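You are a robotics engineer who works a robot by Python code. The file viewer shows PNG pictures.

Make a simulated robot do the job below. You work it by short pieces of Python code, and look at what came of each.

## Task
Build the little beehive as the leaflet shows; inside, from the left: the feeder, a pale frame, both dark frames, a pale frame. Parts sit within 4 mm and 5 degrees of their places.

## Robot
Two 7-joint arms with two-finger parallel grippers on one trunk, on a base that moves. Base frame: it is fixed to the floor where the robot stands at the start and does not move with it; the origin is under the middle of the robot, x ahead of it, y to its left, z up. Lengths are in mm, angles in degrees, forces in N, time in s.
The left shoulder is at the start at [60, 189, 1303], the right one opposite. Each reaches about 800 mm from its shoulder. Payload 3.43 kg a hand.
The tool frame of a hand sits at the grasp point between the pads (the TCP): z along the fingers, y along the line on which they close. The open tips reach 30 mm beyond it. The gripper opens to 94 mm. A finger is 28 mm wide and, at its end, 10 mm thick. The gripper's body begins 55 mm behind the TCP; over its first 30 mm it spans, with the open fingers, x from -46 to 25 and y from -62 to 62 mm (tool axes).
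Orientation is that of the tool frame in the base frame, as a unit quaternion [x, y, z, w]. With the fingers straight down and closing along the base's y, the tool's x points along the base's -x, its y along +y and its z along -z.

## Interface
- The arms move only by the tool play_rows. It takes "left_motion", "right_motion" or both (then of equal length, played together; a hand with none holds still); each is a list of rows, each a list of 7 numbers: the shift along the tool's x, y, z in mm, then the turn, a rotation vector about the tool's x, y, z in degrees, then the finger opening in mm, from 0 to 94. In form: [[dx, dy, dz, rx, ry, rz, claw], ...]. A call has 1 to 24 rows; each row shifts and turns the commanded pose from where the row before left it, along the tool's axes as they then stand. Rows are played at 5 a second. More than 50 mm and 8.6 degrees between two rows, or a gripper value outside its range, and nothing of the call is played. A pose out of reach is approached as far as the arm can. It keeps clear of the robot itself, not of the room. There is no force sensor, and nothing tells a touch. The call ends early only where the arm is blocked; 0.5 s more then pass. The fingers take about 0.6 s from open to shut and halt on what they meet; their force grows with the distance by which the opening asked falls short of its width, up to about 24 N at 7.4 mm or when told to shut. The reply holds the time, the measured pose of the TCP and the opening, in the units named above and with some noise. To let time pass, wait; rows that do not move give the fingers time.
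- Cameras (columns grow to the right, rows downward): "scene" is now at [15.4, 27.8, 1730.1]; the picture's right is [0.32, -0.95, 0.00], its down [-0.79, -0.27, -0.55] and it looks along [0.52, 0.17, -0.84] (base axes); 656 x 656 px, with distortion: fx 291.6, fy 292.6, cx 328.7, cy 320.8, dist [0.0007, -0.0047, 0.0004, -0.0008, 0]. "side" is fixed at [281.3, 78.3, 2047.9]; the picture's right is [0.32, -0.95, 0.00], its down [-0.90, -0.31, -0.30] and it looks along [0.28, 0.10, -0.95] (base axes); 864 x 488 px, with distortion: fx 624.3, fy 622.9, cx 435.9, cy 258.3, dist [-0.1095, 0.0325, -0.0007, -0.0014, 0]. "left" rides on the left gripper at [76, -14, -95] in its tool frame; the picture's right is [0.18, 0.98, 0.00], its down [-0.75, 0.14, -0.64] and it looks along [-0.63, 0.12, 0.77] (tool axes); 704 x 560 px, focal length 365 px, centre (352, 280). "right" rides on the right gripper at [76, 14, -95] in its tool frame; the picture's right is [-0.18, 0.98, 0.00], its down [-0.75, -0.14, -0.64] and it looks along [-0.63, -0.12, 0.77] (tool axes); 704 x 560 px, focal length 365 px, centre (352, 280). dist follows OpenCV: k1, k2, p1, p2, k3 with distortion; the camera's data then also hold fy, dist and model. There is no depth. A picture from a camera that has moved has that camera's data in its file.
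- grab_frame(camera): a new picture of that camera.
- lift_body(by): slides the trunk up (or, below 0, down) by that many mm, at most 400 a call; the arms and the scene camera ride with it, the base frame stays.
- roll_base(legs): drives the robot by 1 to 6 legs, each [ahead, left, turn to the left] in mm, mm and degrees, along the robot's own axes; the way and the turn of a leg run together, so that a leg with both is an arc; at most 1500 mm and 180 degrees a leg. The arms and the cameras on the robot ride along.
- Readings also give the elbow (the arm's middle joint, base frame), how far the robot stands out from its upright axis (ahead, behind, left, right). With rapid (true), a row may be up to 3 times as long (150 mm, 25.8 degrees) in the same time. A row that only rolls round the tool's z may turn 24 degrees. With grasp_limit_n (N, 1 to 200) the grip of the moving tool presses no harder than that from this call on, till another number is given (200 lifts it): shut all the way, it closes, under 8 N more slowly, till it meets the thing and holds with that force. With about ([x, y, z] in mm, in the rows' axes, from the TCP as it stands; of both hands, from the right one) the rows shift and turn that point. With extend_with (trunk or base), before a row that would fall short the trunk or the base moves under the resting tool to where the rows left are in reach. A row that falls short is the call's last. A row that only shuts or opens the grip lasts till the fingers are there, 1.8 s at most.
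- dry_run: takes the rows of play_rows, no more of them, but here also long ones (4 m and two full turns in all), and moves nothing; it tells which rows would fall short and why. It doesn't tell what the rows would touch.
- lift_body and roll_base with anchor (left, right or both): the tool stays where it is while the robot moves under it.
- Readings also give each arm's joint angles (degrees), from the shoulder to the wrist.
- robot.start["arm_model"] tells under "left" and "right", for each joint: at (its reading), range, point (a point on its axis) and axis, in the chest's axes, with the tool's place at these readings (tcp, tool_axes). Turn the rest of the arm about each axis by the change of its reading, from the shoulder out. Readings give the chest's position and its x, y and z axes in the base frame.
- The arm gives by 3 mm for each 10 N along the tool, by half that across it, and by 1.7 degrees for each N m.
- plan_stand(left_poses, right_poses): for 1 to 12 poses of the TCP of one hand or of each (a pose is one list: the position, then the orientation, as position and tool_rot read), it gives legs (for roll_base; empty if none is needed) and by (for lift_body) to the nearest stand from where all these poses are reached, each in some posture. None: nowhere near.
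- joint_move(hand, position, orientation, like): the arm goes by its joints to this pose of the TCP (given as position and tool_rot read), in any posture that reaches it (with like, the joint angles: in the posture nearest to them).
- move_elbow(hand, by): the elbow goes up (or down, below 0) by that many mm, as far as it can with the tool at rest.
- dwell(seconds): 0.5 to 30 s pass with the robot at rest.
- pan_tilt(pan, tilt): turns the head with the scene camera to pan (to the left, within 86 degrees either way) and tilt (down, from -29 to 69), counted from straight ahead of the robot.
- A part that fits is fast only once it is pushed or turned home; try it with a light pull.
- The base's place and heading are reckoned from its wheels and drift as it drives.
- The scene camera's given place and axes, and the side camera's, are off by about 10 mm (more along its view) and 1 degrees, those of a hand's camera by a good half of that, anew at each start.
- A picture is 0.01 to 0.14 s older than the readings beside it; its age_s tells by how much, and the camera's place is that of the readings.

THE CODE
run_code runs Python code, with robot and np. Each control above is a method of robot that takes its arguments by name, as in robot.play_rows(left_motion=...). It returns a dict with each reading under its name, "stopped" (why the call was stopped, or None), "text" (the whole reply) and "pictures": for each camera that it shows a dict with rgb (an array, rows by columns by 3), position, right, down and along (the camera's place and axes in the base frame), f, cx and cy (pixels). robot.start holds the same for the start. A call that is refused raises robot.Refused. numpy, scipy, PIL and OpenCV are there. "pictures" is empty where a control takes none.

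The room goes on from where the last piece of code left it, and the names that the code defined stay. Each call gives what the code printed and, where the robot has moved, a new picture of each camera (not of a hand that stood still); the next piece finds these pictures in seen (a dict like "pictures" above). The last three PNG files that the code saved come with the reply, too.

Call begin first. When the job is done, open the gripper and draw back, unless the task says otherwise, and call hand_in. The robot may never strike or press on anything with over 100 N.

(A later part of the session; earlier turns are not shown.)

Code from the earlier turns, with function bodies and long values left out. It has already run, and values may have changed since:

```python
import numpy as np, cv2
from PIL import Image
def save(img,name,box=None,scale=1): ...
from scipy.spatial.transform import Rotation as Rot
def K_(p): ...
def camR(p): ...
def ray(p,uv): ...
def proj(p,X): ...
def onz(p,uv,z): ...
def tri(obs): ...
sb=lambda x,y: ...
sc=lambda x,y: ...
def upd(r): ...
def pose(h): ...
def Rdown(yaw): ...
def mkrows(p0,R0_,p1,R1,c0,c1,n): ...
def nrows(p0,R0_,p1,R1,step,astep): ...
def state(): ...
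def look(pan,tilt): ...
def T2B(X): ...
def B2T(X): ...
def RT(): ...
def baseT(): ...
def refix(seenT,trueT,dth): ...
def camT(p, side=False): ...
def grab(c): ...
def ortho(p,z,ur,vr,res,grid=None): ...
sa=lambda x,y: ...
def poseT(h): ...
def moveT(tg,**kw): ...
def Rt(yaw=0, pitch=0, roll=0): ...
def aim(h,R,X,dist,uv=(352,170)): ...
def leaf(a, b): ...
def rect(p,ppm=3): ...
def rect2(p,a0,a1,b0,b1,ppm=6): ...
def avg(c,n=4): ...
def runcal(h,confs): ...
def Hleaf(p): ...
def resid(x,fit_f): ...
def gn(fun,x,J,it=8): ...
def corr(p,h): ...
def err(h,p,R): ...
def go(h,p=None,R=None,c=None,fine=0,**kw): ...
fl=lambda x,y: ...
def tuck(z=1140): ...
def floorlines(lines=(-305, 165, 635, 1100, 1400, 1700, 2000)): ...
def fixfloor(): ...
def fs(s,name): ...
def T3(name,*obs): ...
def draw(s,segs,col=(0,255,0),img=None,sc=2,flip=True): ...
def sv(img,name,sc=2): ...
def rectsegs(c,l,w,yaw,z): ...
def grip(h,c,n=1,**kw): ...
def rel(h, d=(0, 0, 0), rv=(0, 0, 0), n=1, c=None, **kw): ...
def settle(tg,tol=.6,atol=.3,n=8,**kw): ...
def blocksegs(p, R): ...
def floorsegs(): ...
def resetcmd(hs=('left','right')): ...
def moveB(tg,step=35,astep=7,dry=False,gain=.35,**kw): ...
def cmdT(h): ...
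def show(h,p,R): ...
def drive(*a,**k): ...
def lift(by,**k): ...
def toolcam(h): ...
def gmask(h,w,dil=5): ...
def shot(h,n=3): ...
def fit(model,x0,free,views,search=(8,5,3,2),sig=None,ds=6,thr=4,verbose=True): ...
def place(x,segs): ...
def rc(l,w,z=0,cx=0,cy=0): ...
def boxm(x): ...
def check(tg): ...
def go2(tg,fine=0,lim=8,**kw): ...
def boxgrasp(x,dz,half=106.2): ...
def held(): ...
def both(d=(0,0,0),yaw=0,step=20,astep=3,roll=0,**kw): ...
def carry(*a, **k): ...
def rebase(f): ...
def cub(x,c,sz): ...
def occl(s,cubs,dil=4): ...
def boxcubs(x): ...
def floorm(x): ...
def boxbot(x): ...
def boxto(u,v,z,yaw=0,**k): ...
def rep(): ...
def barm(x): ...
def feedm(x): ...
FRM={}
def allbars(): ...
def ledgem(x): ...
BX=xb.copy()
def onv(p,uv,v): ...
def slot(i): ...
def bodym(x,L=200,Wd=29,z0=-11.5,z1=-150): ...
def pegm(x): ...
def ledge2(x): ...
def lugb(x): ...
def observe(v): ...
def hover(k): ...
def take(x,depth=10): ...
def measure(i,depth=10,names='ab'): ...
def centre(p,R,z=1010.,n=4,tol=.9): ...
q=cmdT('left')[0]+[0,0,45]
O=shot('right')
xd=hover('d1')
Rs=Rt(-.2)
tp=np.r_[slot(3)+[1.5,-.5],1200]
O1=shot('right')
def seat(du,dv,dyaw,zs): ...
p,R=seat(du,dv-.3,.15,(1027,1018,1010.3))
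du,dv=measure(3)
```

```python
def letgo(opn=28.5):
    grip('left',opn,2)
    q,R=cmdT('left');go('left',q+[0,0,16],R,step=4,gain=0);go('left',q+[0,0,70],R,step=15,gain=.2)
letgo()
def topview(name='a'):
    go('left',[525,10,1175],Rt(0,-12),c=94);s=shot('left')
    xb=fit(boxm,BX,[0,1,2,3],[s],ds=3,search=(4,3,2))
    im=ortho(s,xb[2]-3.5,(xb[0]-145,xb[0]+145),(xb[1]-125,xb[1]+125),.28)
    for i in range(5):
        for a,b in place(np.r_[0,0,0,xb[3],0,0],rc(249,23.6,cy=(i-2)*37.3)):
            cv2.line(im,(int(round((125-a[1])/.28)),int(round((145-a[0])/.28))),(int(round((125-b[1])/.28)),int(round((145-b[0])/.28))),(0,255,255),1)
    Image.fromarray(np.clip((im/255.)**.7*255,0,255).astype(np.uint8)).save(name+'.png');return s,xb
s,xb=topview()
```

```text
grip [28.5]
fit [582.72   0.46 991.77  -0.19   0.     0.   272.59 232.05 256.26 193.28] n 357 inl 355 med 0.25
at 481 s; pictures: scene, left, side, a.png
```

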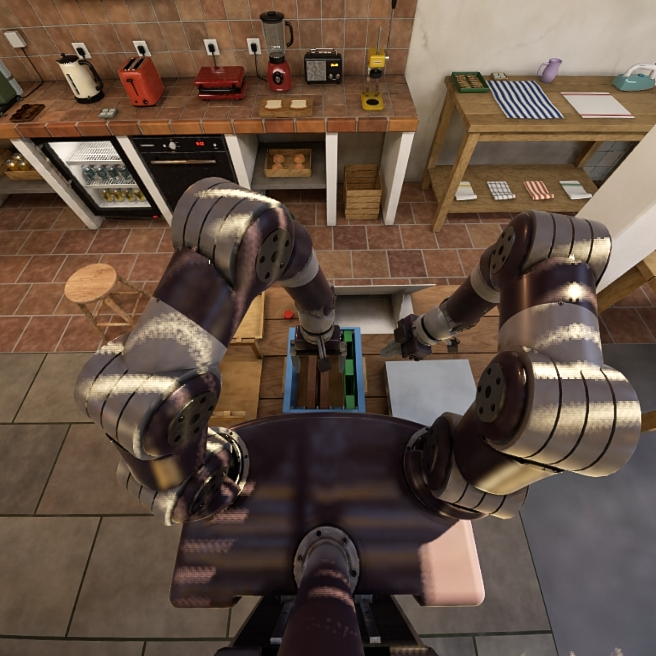

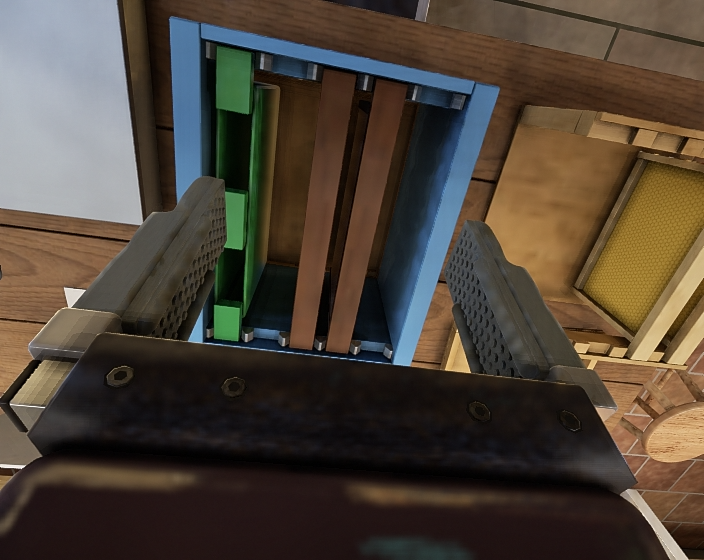

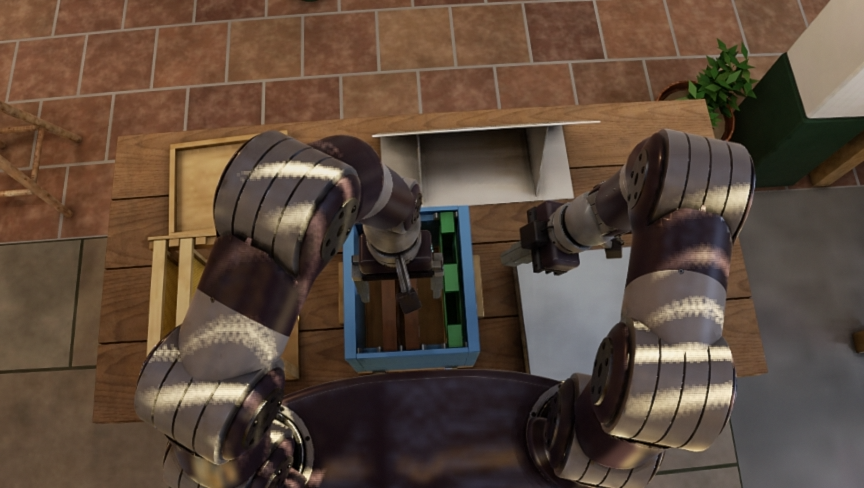

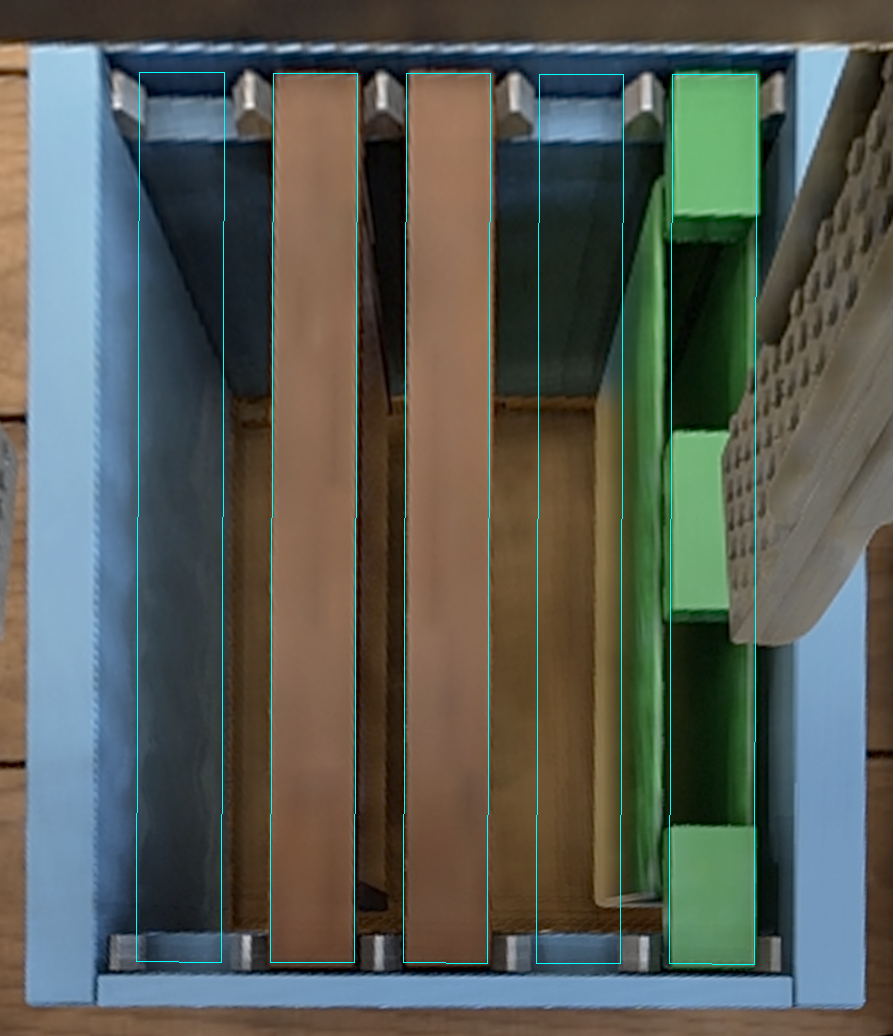

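```python
state()
```

```text
left B [ 630.4  116.8 1174.7] T [ 526.16    7.91 1174.7 ] grip 94.0 j [-31.5, 22.0, 30.3, 109.0, 12.7, 29.5, 19.5]
right B [ 762.8  -13.9 1143.9] T [ 568.48 -173.26 1143.9 ] grip 0.1 j [15.9, 11.7, 59.3, 96.4, 56.6, 35.3, -158.8]
base [388.9, -55.8, 32.9] T [229.82  -9.34] out [391.0, 260.0, 278.0, 326.0] trunk [-978.0, 12.0] t 481.1
at 481 s; pictures: none, as the robot has not moved
```

```python
print(FRM)
xd=hover('p2');print(xd)
```

```text
{'p1': array([576.56, 471.44, 943.2 ,   0.79,   0.  ,   0.  , 249.  ,  23.6 ]), 'p2': array([577.17, 419.61, 943.2 ,   0.78,   0.  ,   0.  , 249.  ,  23.6 ]), 'f': array([577.87, 369.08, 943.2 ,   0.71,   0.  ,   0.  , 249.  ,  23.6 ,  49.34,  39.5 ]), 'd1': array([579.03, 316.09, 943.2 ,   0.78,   0.  ,   0.  , 249.  ,  23.6 ]), 'd2': array([579.79, 264.09, 943.2 ,   0.8 ,   0.  ,   0.  , 249.  ,  23.6 ])}
fit [577.17 420.51 943.2    0.66   0.     0.   249.    23.6 ] n 181 inl 181 med 0.3
[577.17 420.51 943.2    0.66   0.     0.   249.    23.6 ]
at 486 s; pictures: scene, left, side, a.png
```

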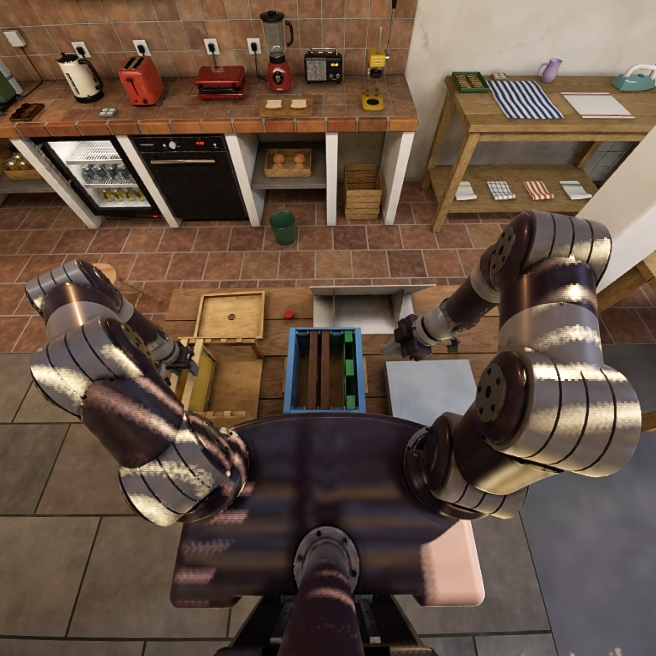

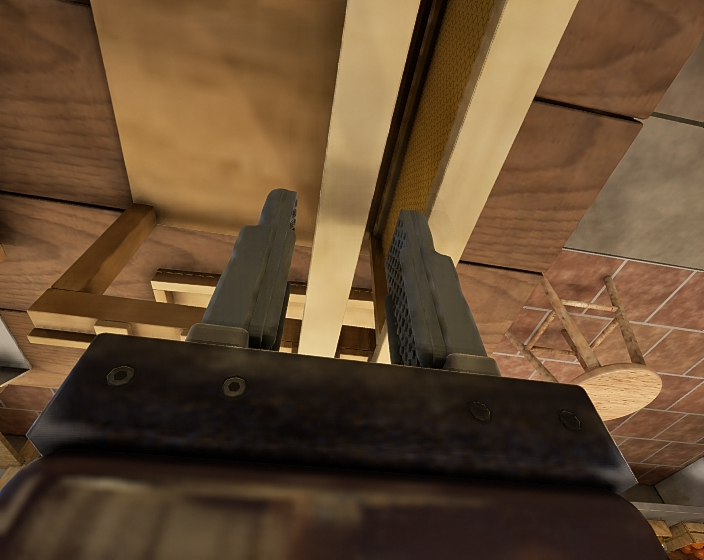

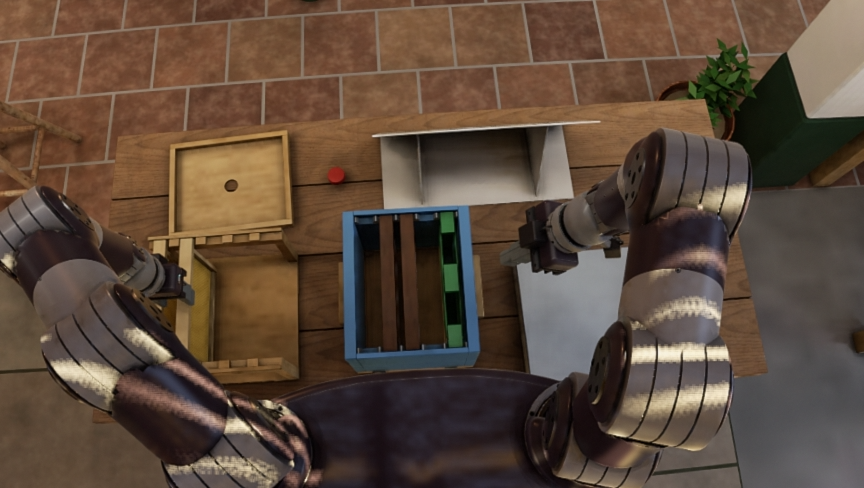

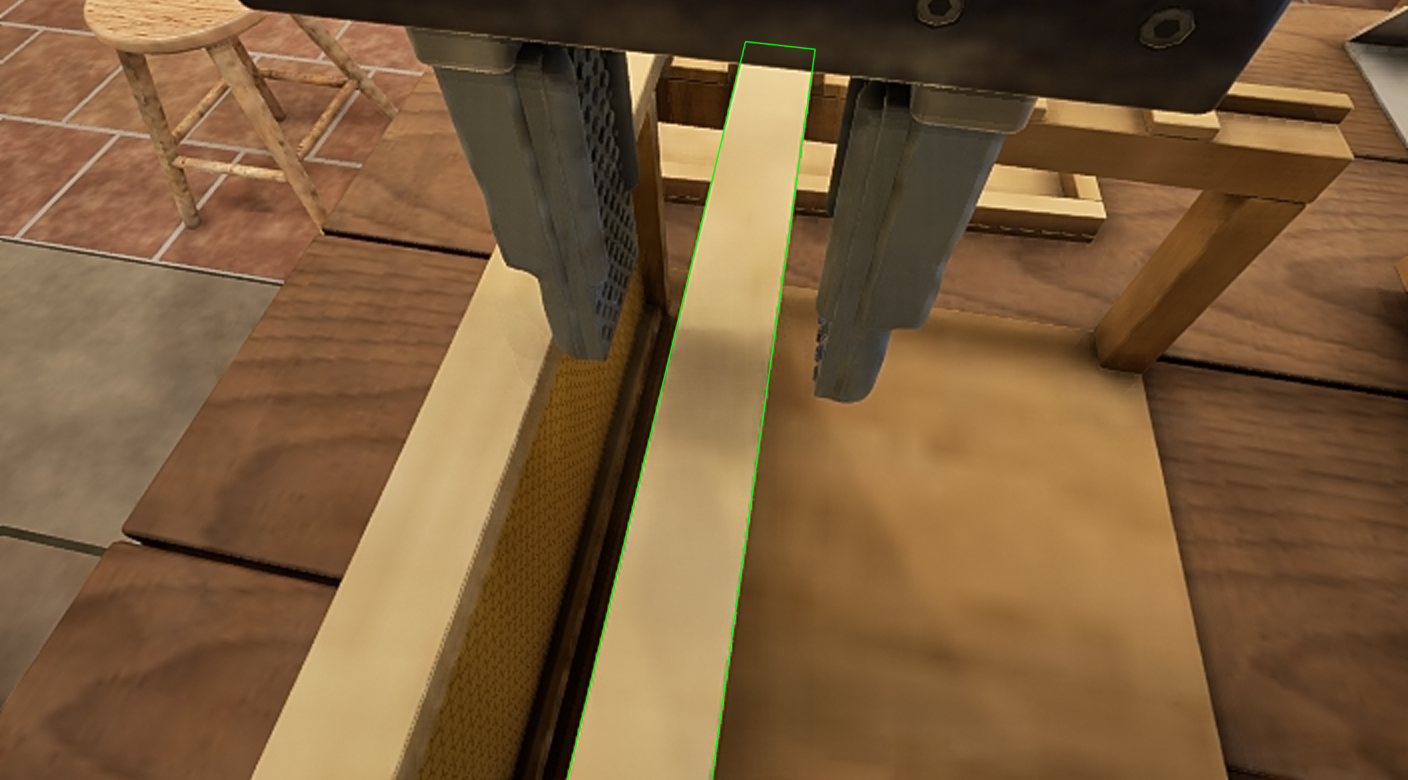

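```python
s0,s1=take(xd,depth=8)
observe(-40)
fs(s0,'a.png');fs(s1,'b.png')
```

```text
left off [-0.06  0.29 -0.4 ] deg [0.03 0.11 0.11] grip 39.9
grip [23.5]
gripped at [578.2  420.38 965.  ]
left off [-0.44  1.   -0.4 ] deg [-0.08  0.14  0.11] grip 23.5
23.5
at 493 s; pictures: scene, right, left, side, a.png, b.png
```

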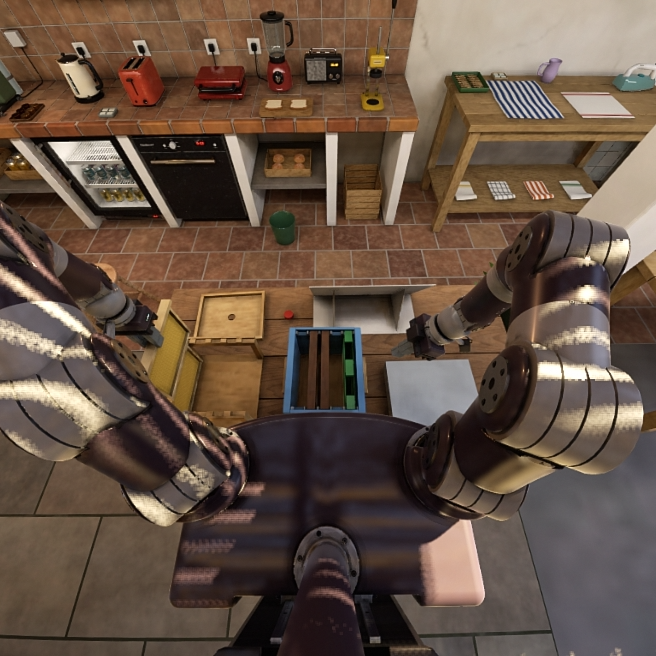

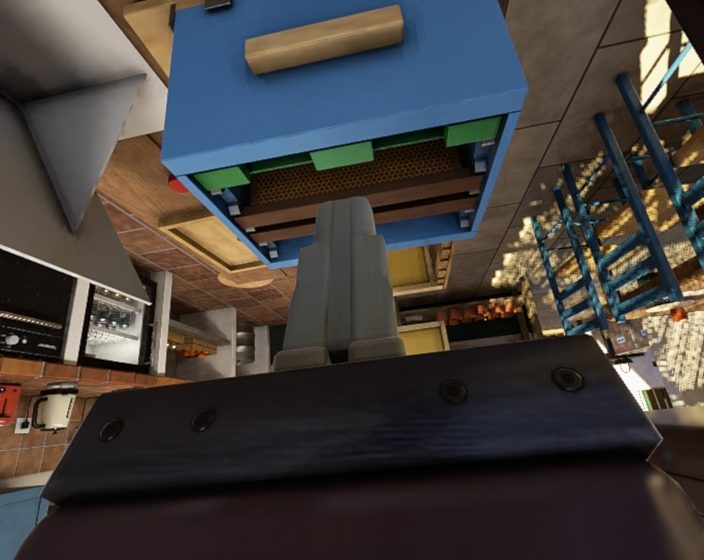

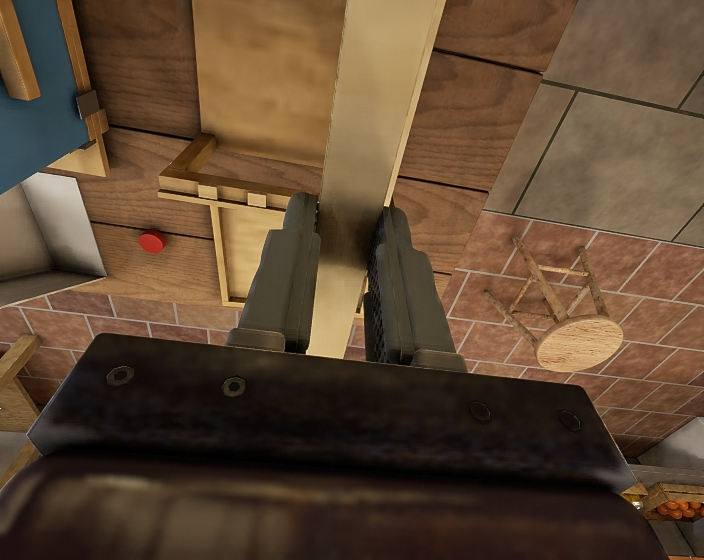

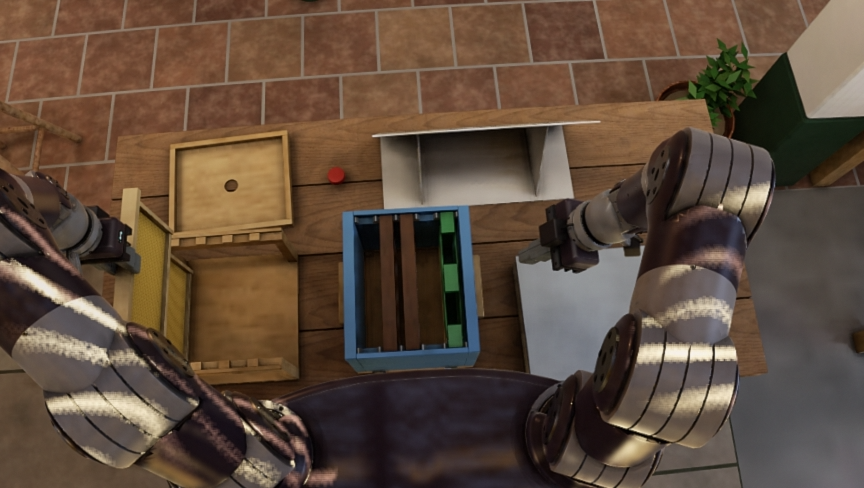

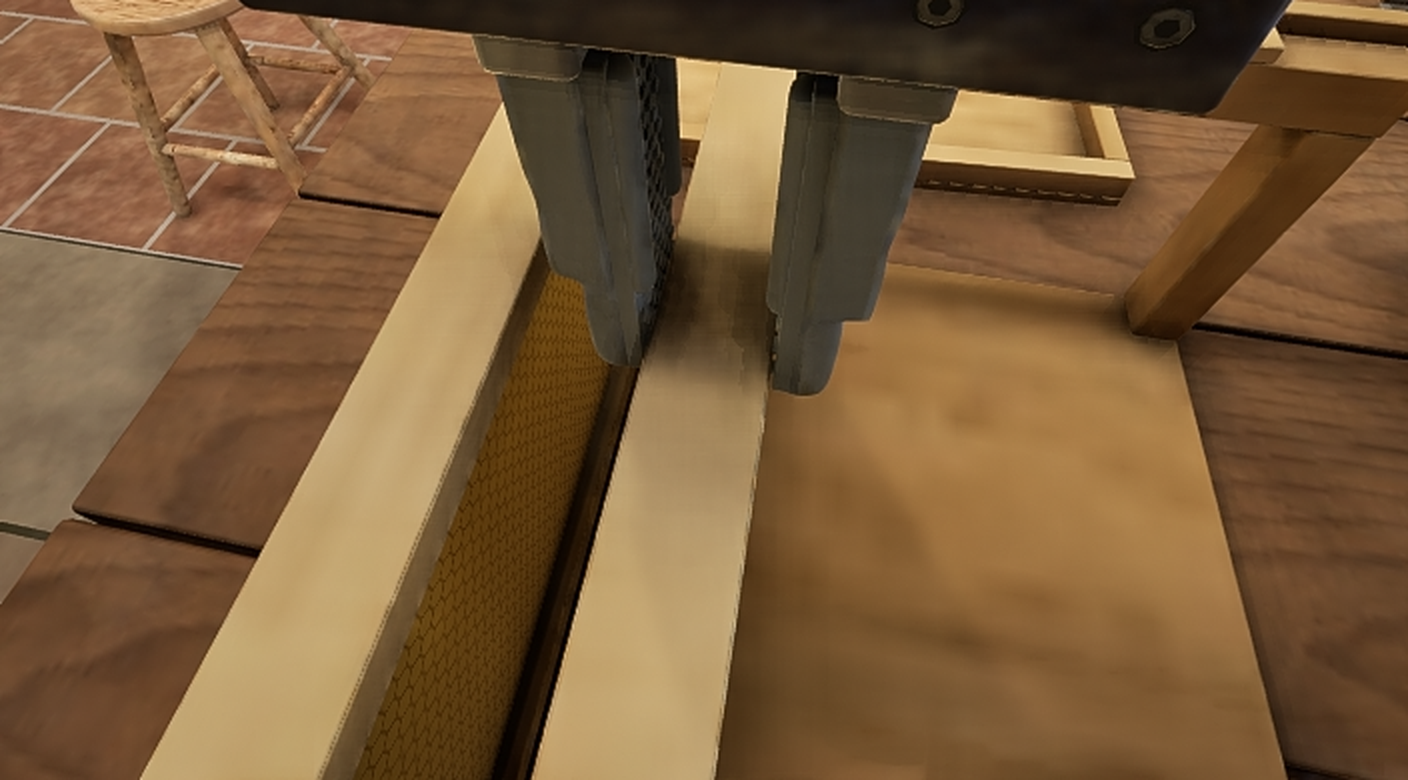

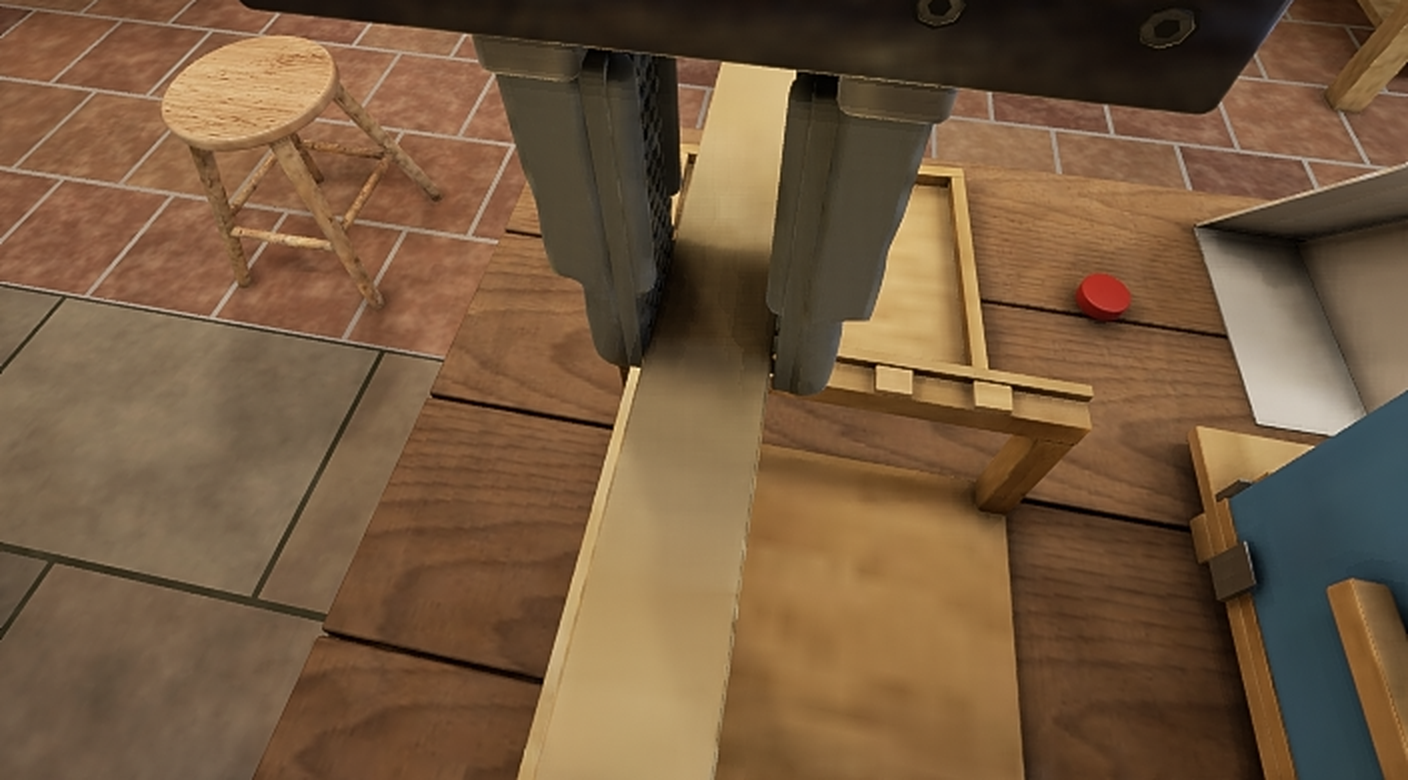

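```python
q=slot(1)+[1,-.5]
go('left',[q[0],q[1],1200],Rt(-.2),step=20)
go('left',[q[0],q[1],1178],Rt(-.2),step=10,fine=1)
fs(shot('right'),'a.png');fs(shot('left'),'b.png');state()
```

```text
left B [ 701.9  107.9 1177.9] T [ 581.9   -37.74 1177.9 ] grip 23.5 j [-36.7, 24.9, 29.3, 100.5, -0.1, 25.4, 36.1]
right B [ 779.8  -39.8 1144.7] T [ 569.05 -204.23 1144.7 ] grip 0.1 j [21.3, 13.4, 57.5, 95.3, 51.2, 37.0, -158.6]
base [388.9, -55.8, 32.9] T [229.82  -9.34] out [407.0, 260.0, 279.0, 355.0] trunk [-978.0, 12.0] t 500.2
at 500 s; pictures: scene, left, side, a.png, b.png
```

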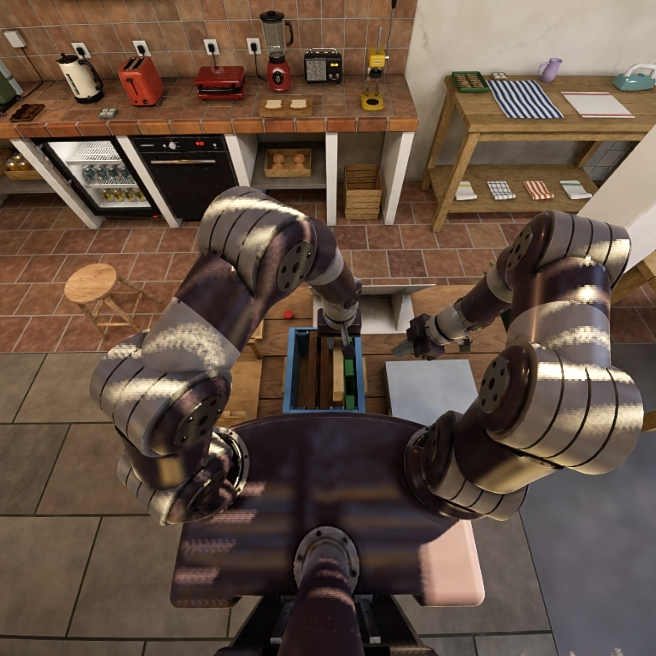

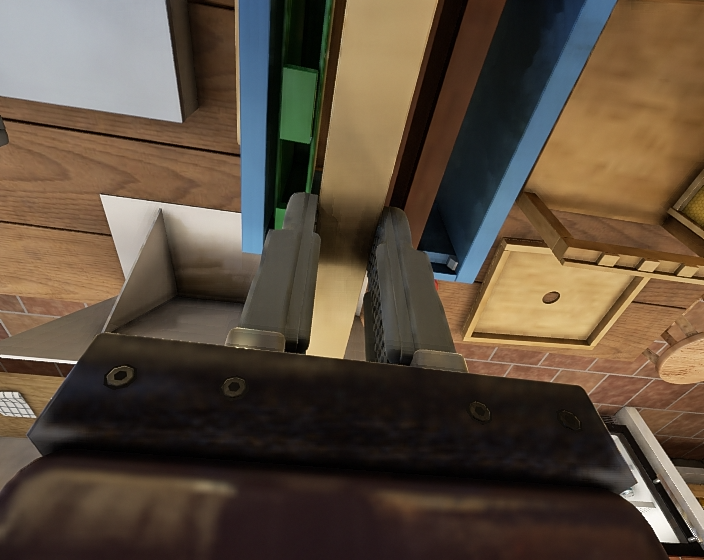

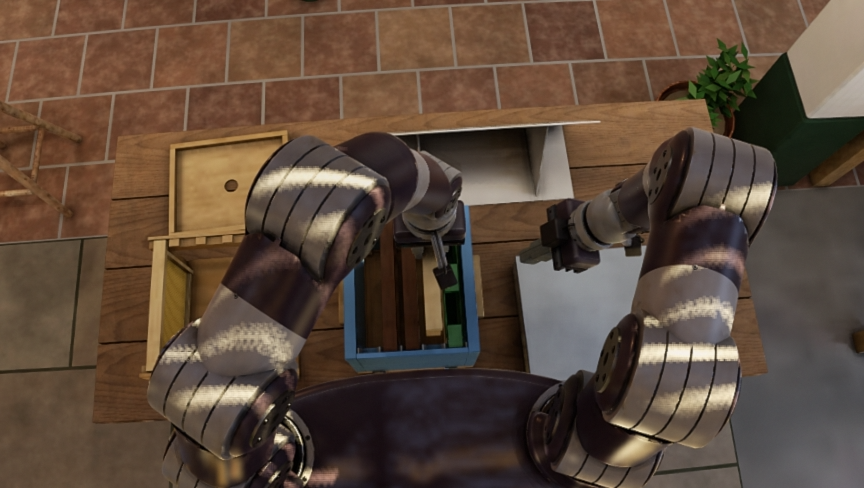

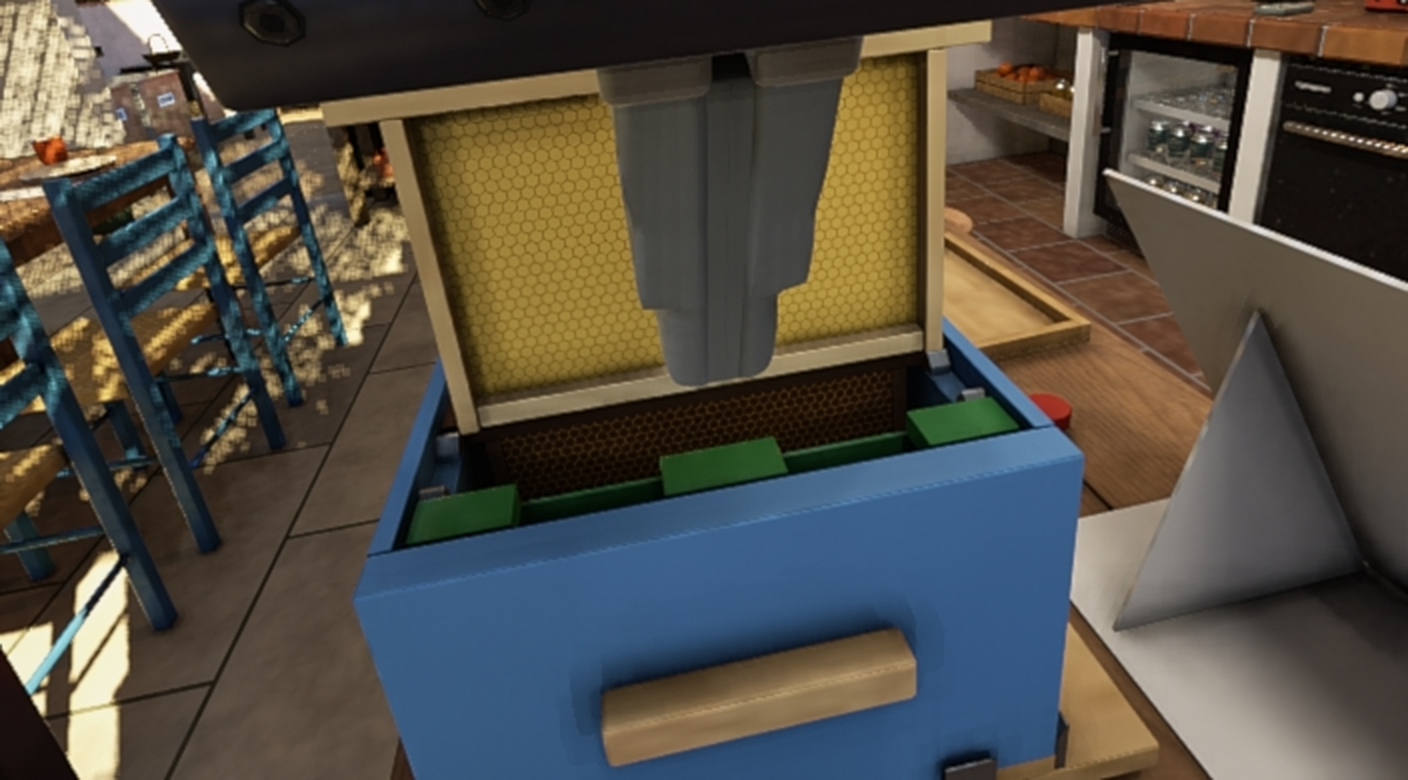

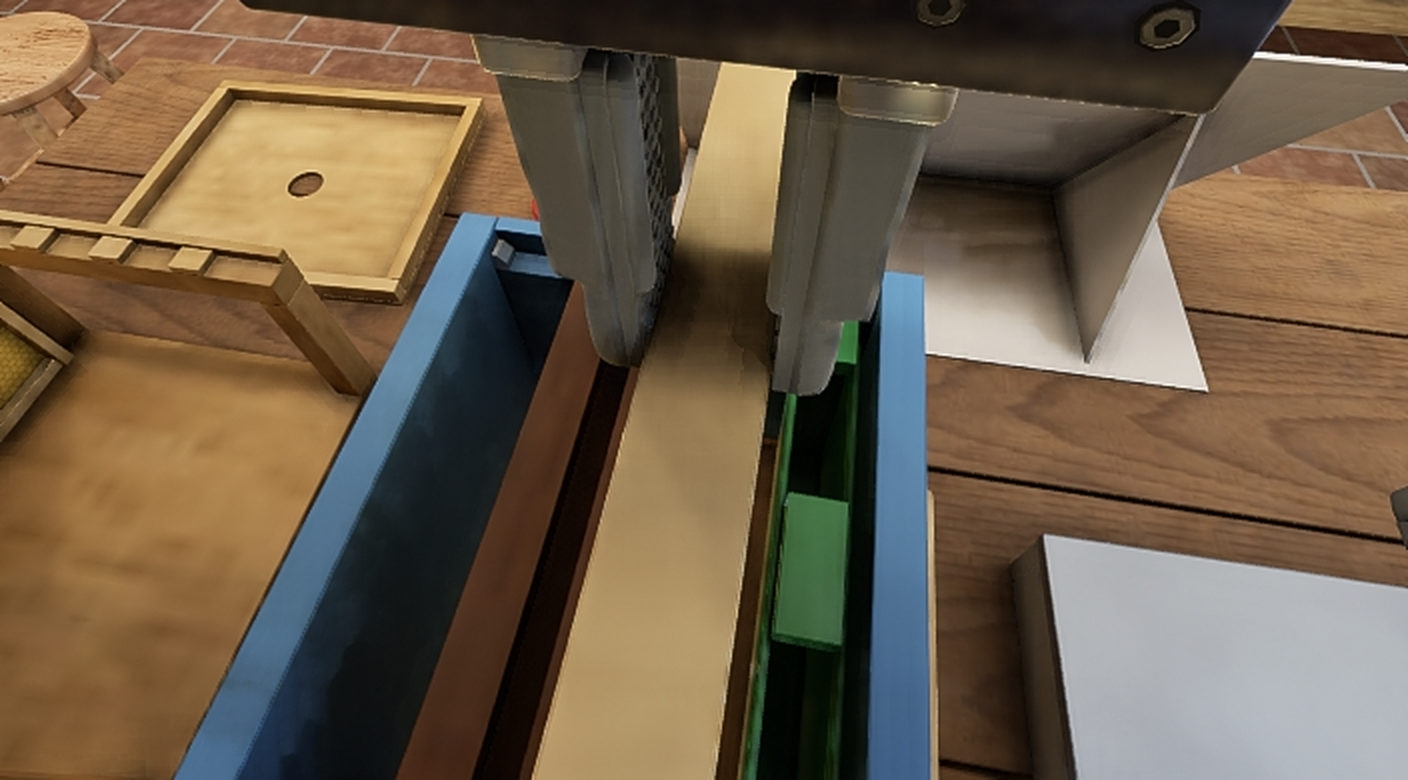

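```python
R=Rt(-.2)
for z in (1140,1080,1033):
    go('left',[q[0],q[1],z],R,step=10);show('left',np.array([q[0],q[1],z]),R)
du,dv=measure(1,8)
```

```text
left off [ 0.25  0.32 -0.  ] deg [ 0.03  0.11 -0.23] grip 23.5
left off [ 0.51  0.16 -0.4 ] deg [ 0.03  0.11 -0.23] grip 23.5
left off [ 0.09 -0.88 -2.6 ] deg [ 0.23 -0.43  0.39] grip 23.5
left cam: dv 0.3 dyaw 0.40 | right cam: du 0.6 top-rim 14.3 pitch -0.72 [582.32   2.89 993.18  -0.05] [582.2    1.27 993.5   -0.21]
at 504 s; pictures: scene, left, side, a.png, b.png
```

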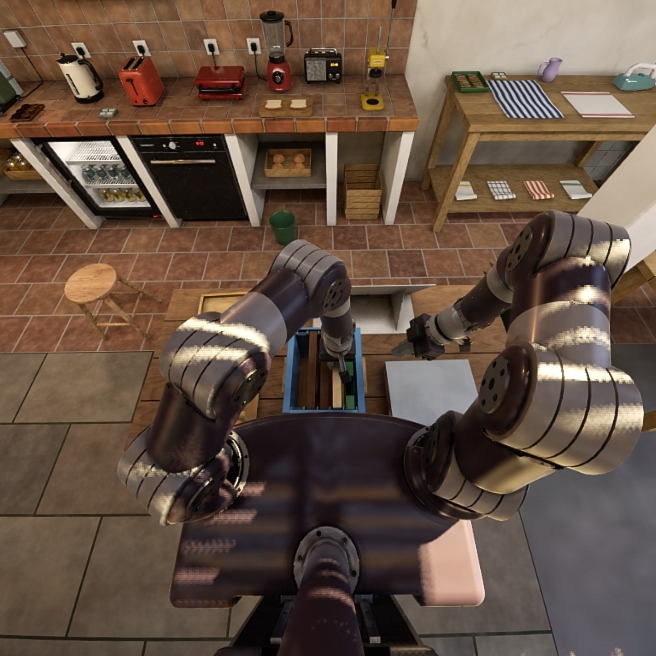

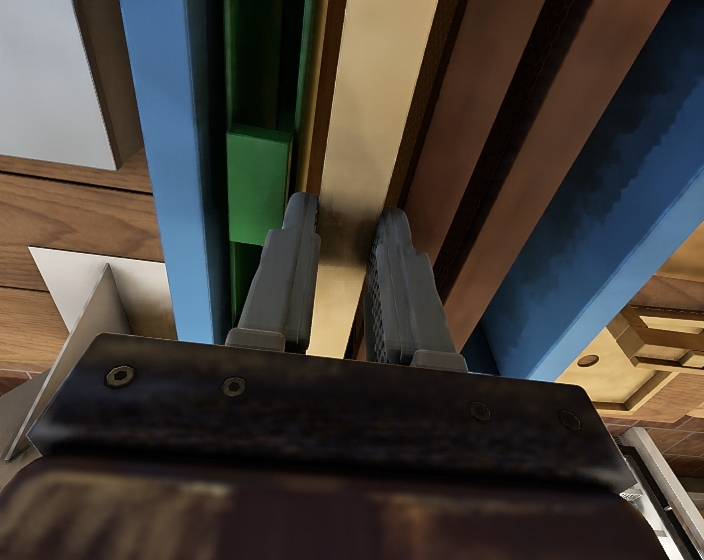

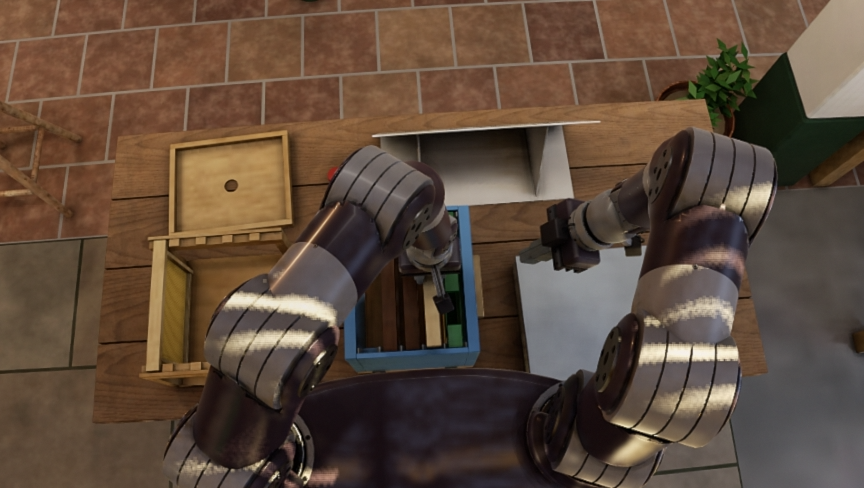

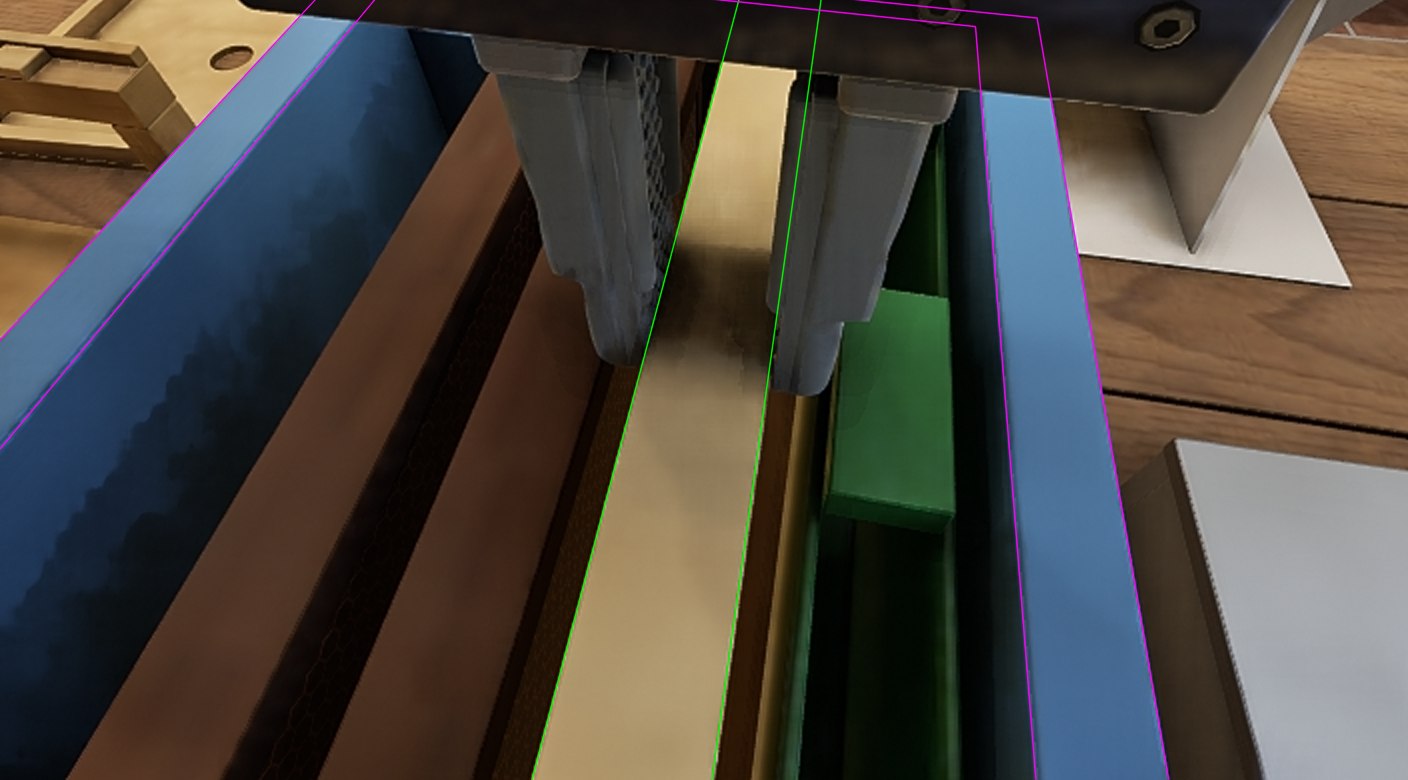

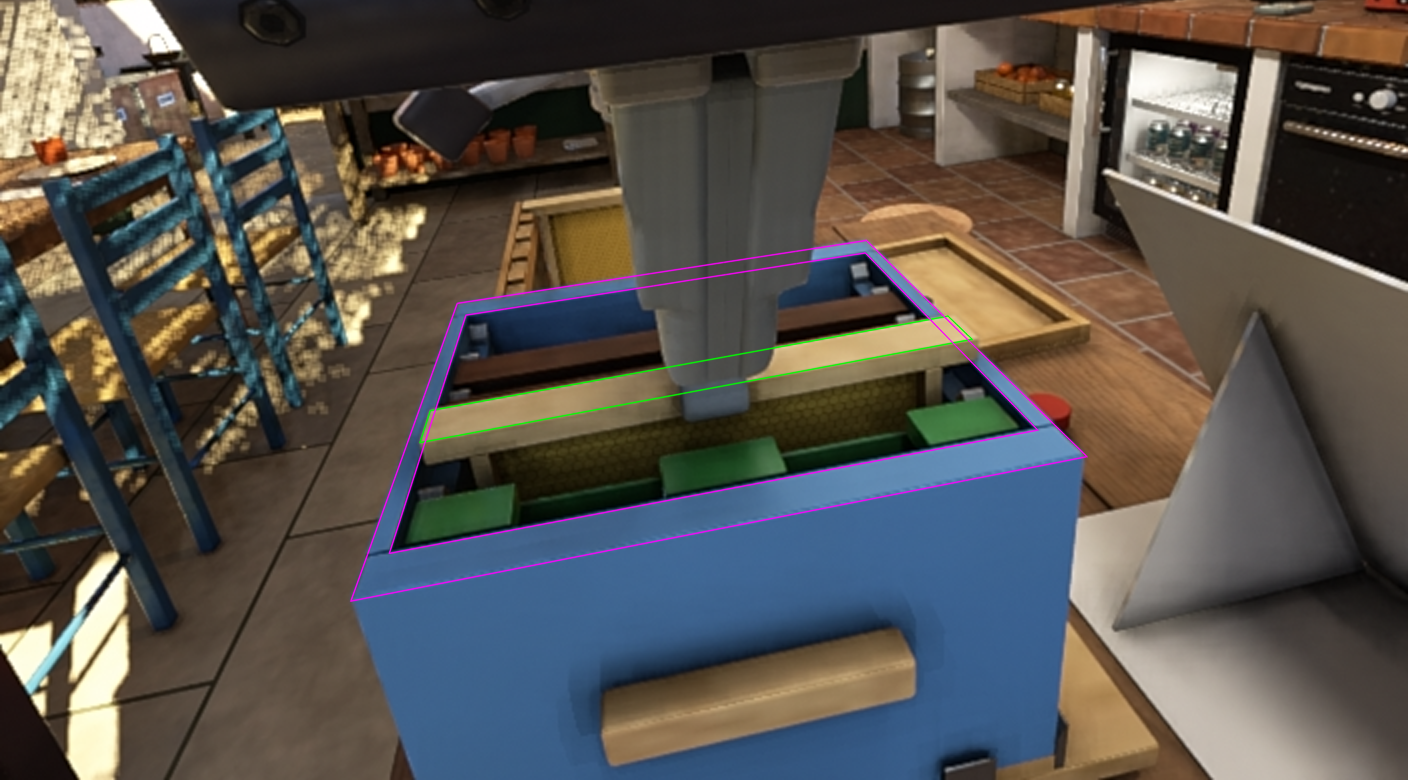

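```python
go('left',[q[0],q[1],1032],R,step=10,gain=0);show('left',np.array([q[0],q[1],1032]),R);print(cmdT('left')[0])
du,dv=measure(1,8);state()
```

```text
left off [-0.22 -0.8  -1.3 ] deg [ 0.12 -0.39  0.39] grip 23.5
[ 583.15  -37.   1032.  ]
left cam: dv 0.5 dyaw 0.49 | right cam: du 0.1 top-rim 14.2 pitch -0.66 [582.3    3.33 993.15  -0.07] [582.2    1.33 993.5   -0.21]
left B [ 702.8  108.4 1030.7] T [ 582.93  -37.8  1030.7 ] grip 23.5 j [-36.6, 47.3, 35.5, 86.7, -1.9, 10.3, 38.3]
right B [ 779.7  -39.9 1144.7] T [ 568.91 -204.26 1144.7 ] grip 0.1 j [21.3, 13.4, 57.5, 95.4, 51.2, 37.0, -158.6]
base [388.9, -55.8, 32.9] T [229.82  -9.34] out [404.0, 260.0, 279.0, 355.0] trunk [-978.0, 12.0] t 504.7
at 505 s; pictures: scene, side, a.png, b.png
```

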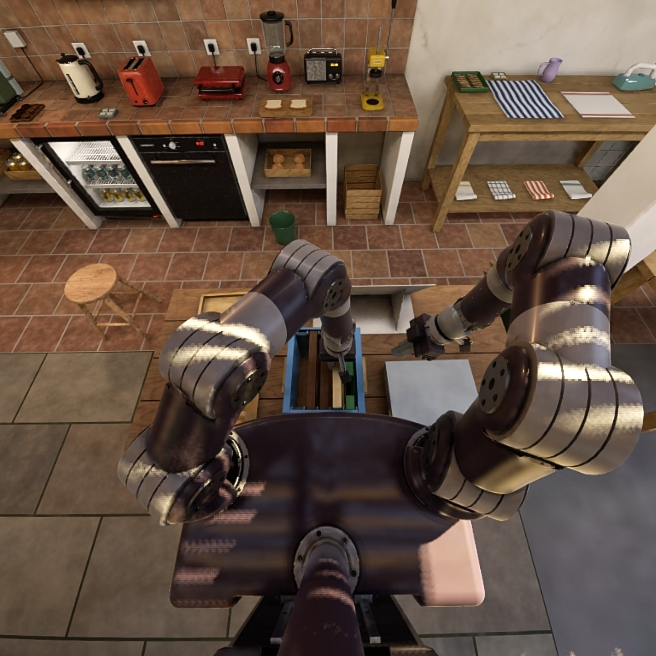

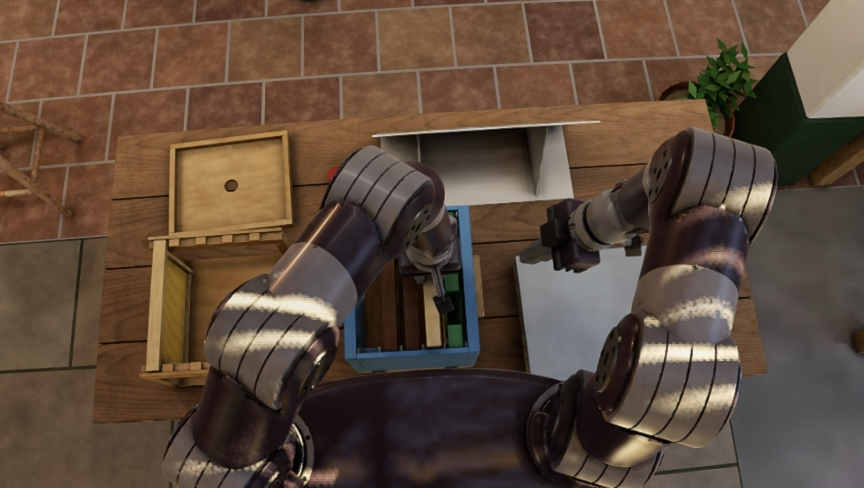

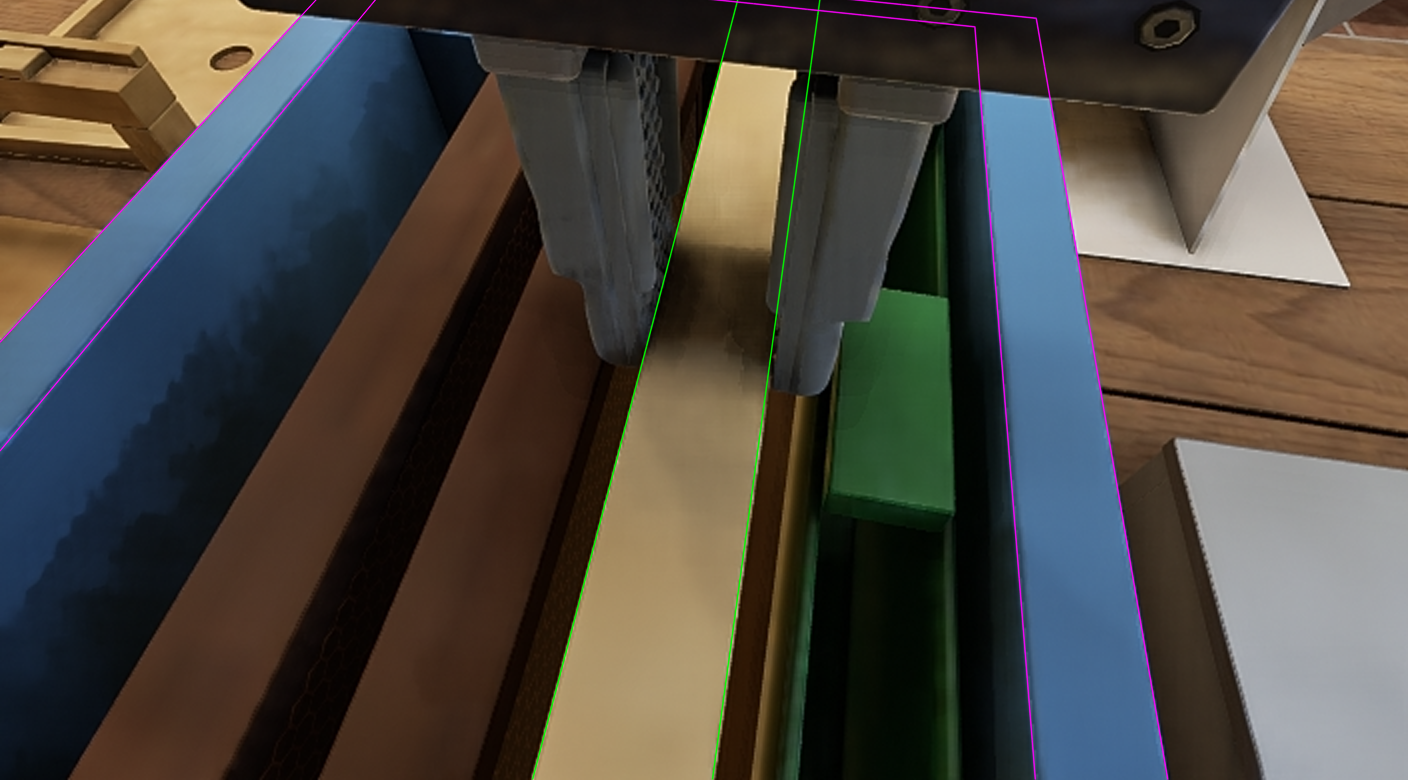

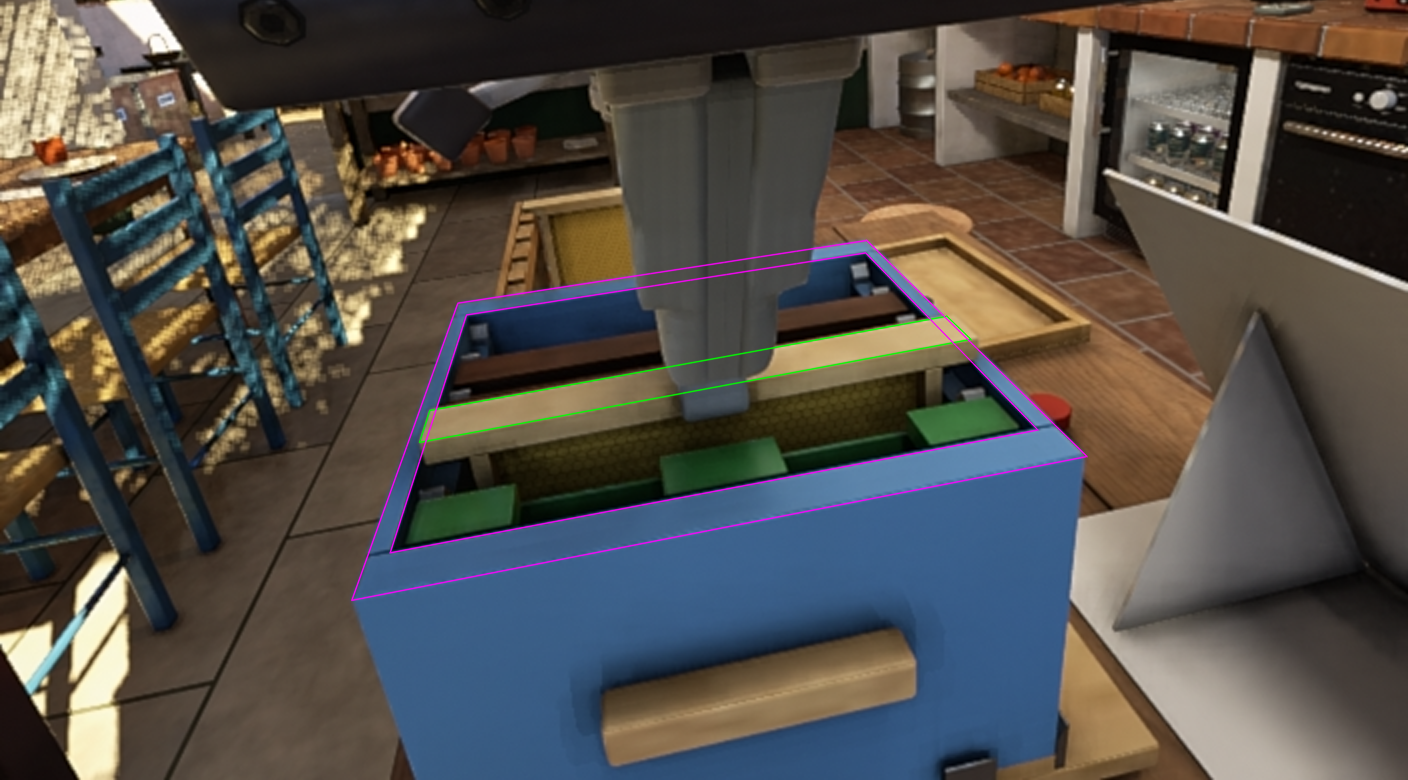

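```python
p,R=seat(0.3,0.3,0.35,(1027,1020,1013))
du,dv=measure(1,8)
```

```text
target [ 582.85  -37.3  1032.  ]
left off [-0.63  0.06  2.4 ] deg [ 0.01 -0.36  0.12] grip 23.5
left off [-0.77  1.34  0.1 ] deg [0.21 0.3  0.38] grip 23.5
left off [-0.56  0.73  1.9 ] deg [0.23 0.77 0.12] grip 23.5
left cam: dv 0.7 dyaw 0.23 | right cam: du -0.7 top-rim -2.6 pitch -1.29 [582.22   3.56 993.07  -0.14] [582.2    0.42 993.5   -0.13]
at 507 s; pictures: scene, left, side, a.png, b.png
```

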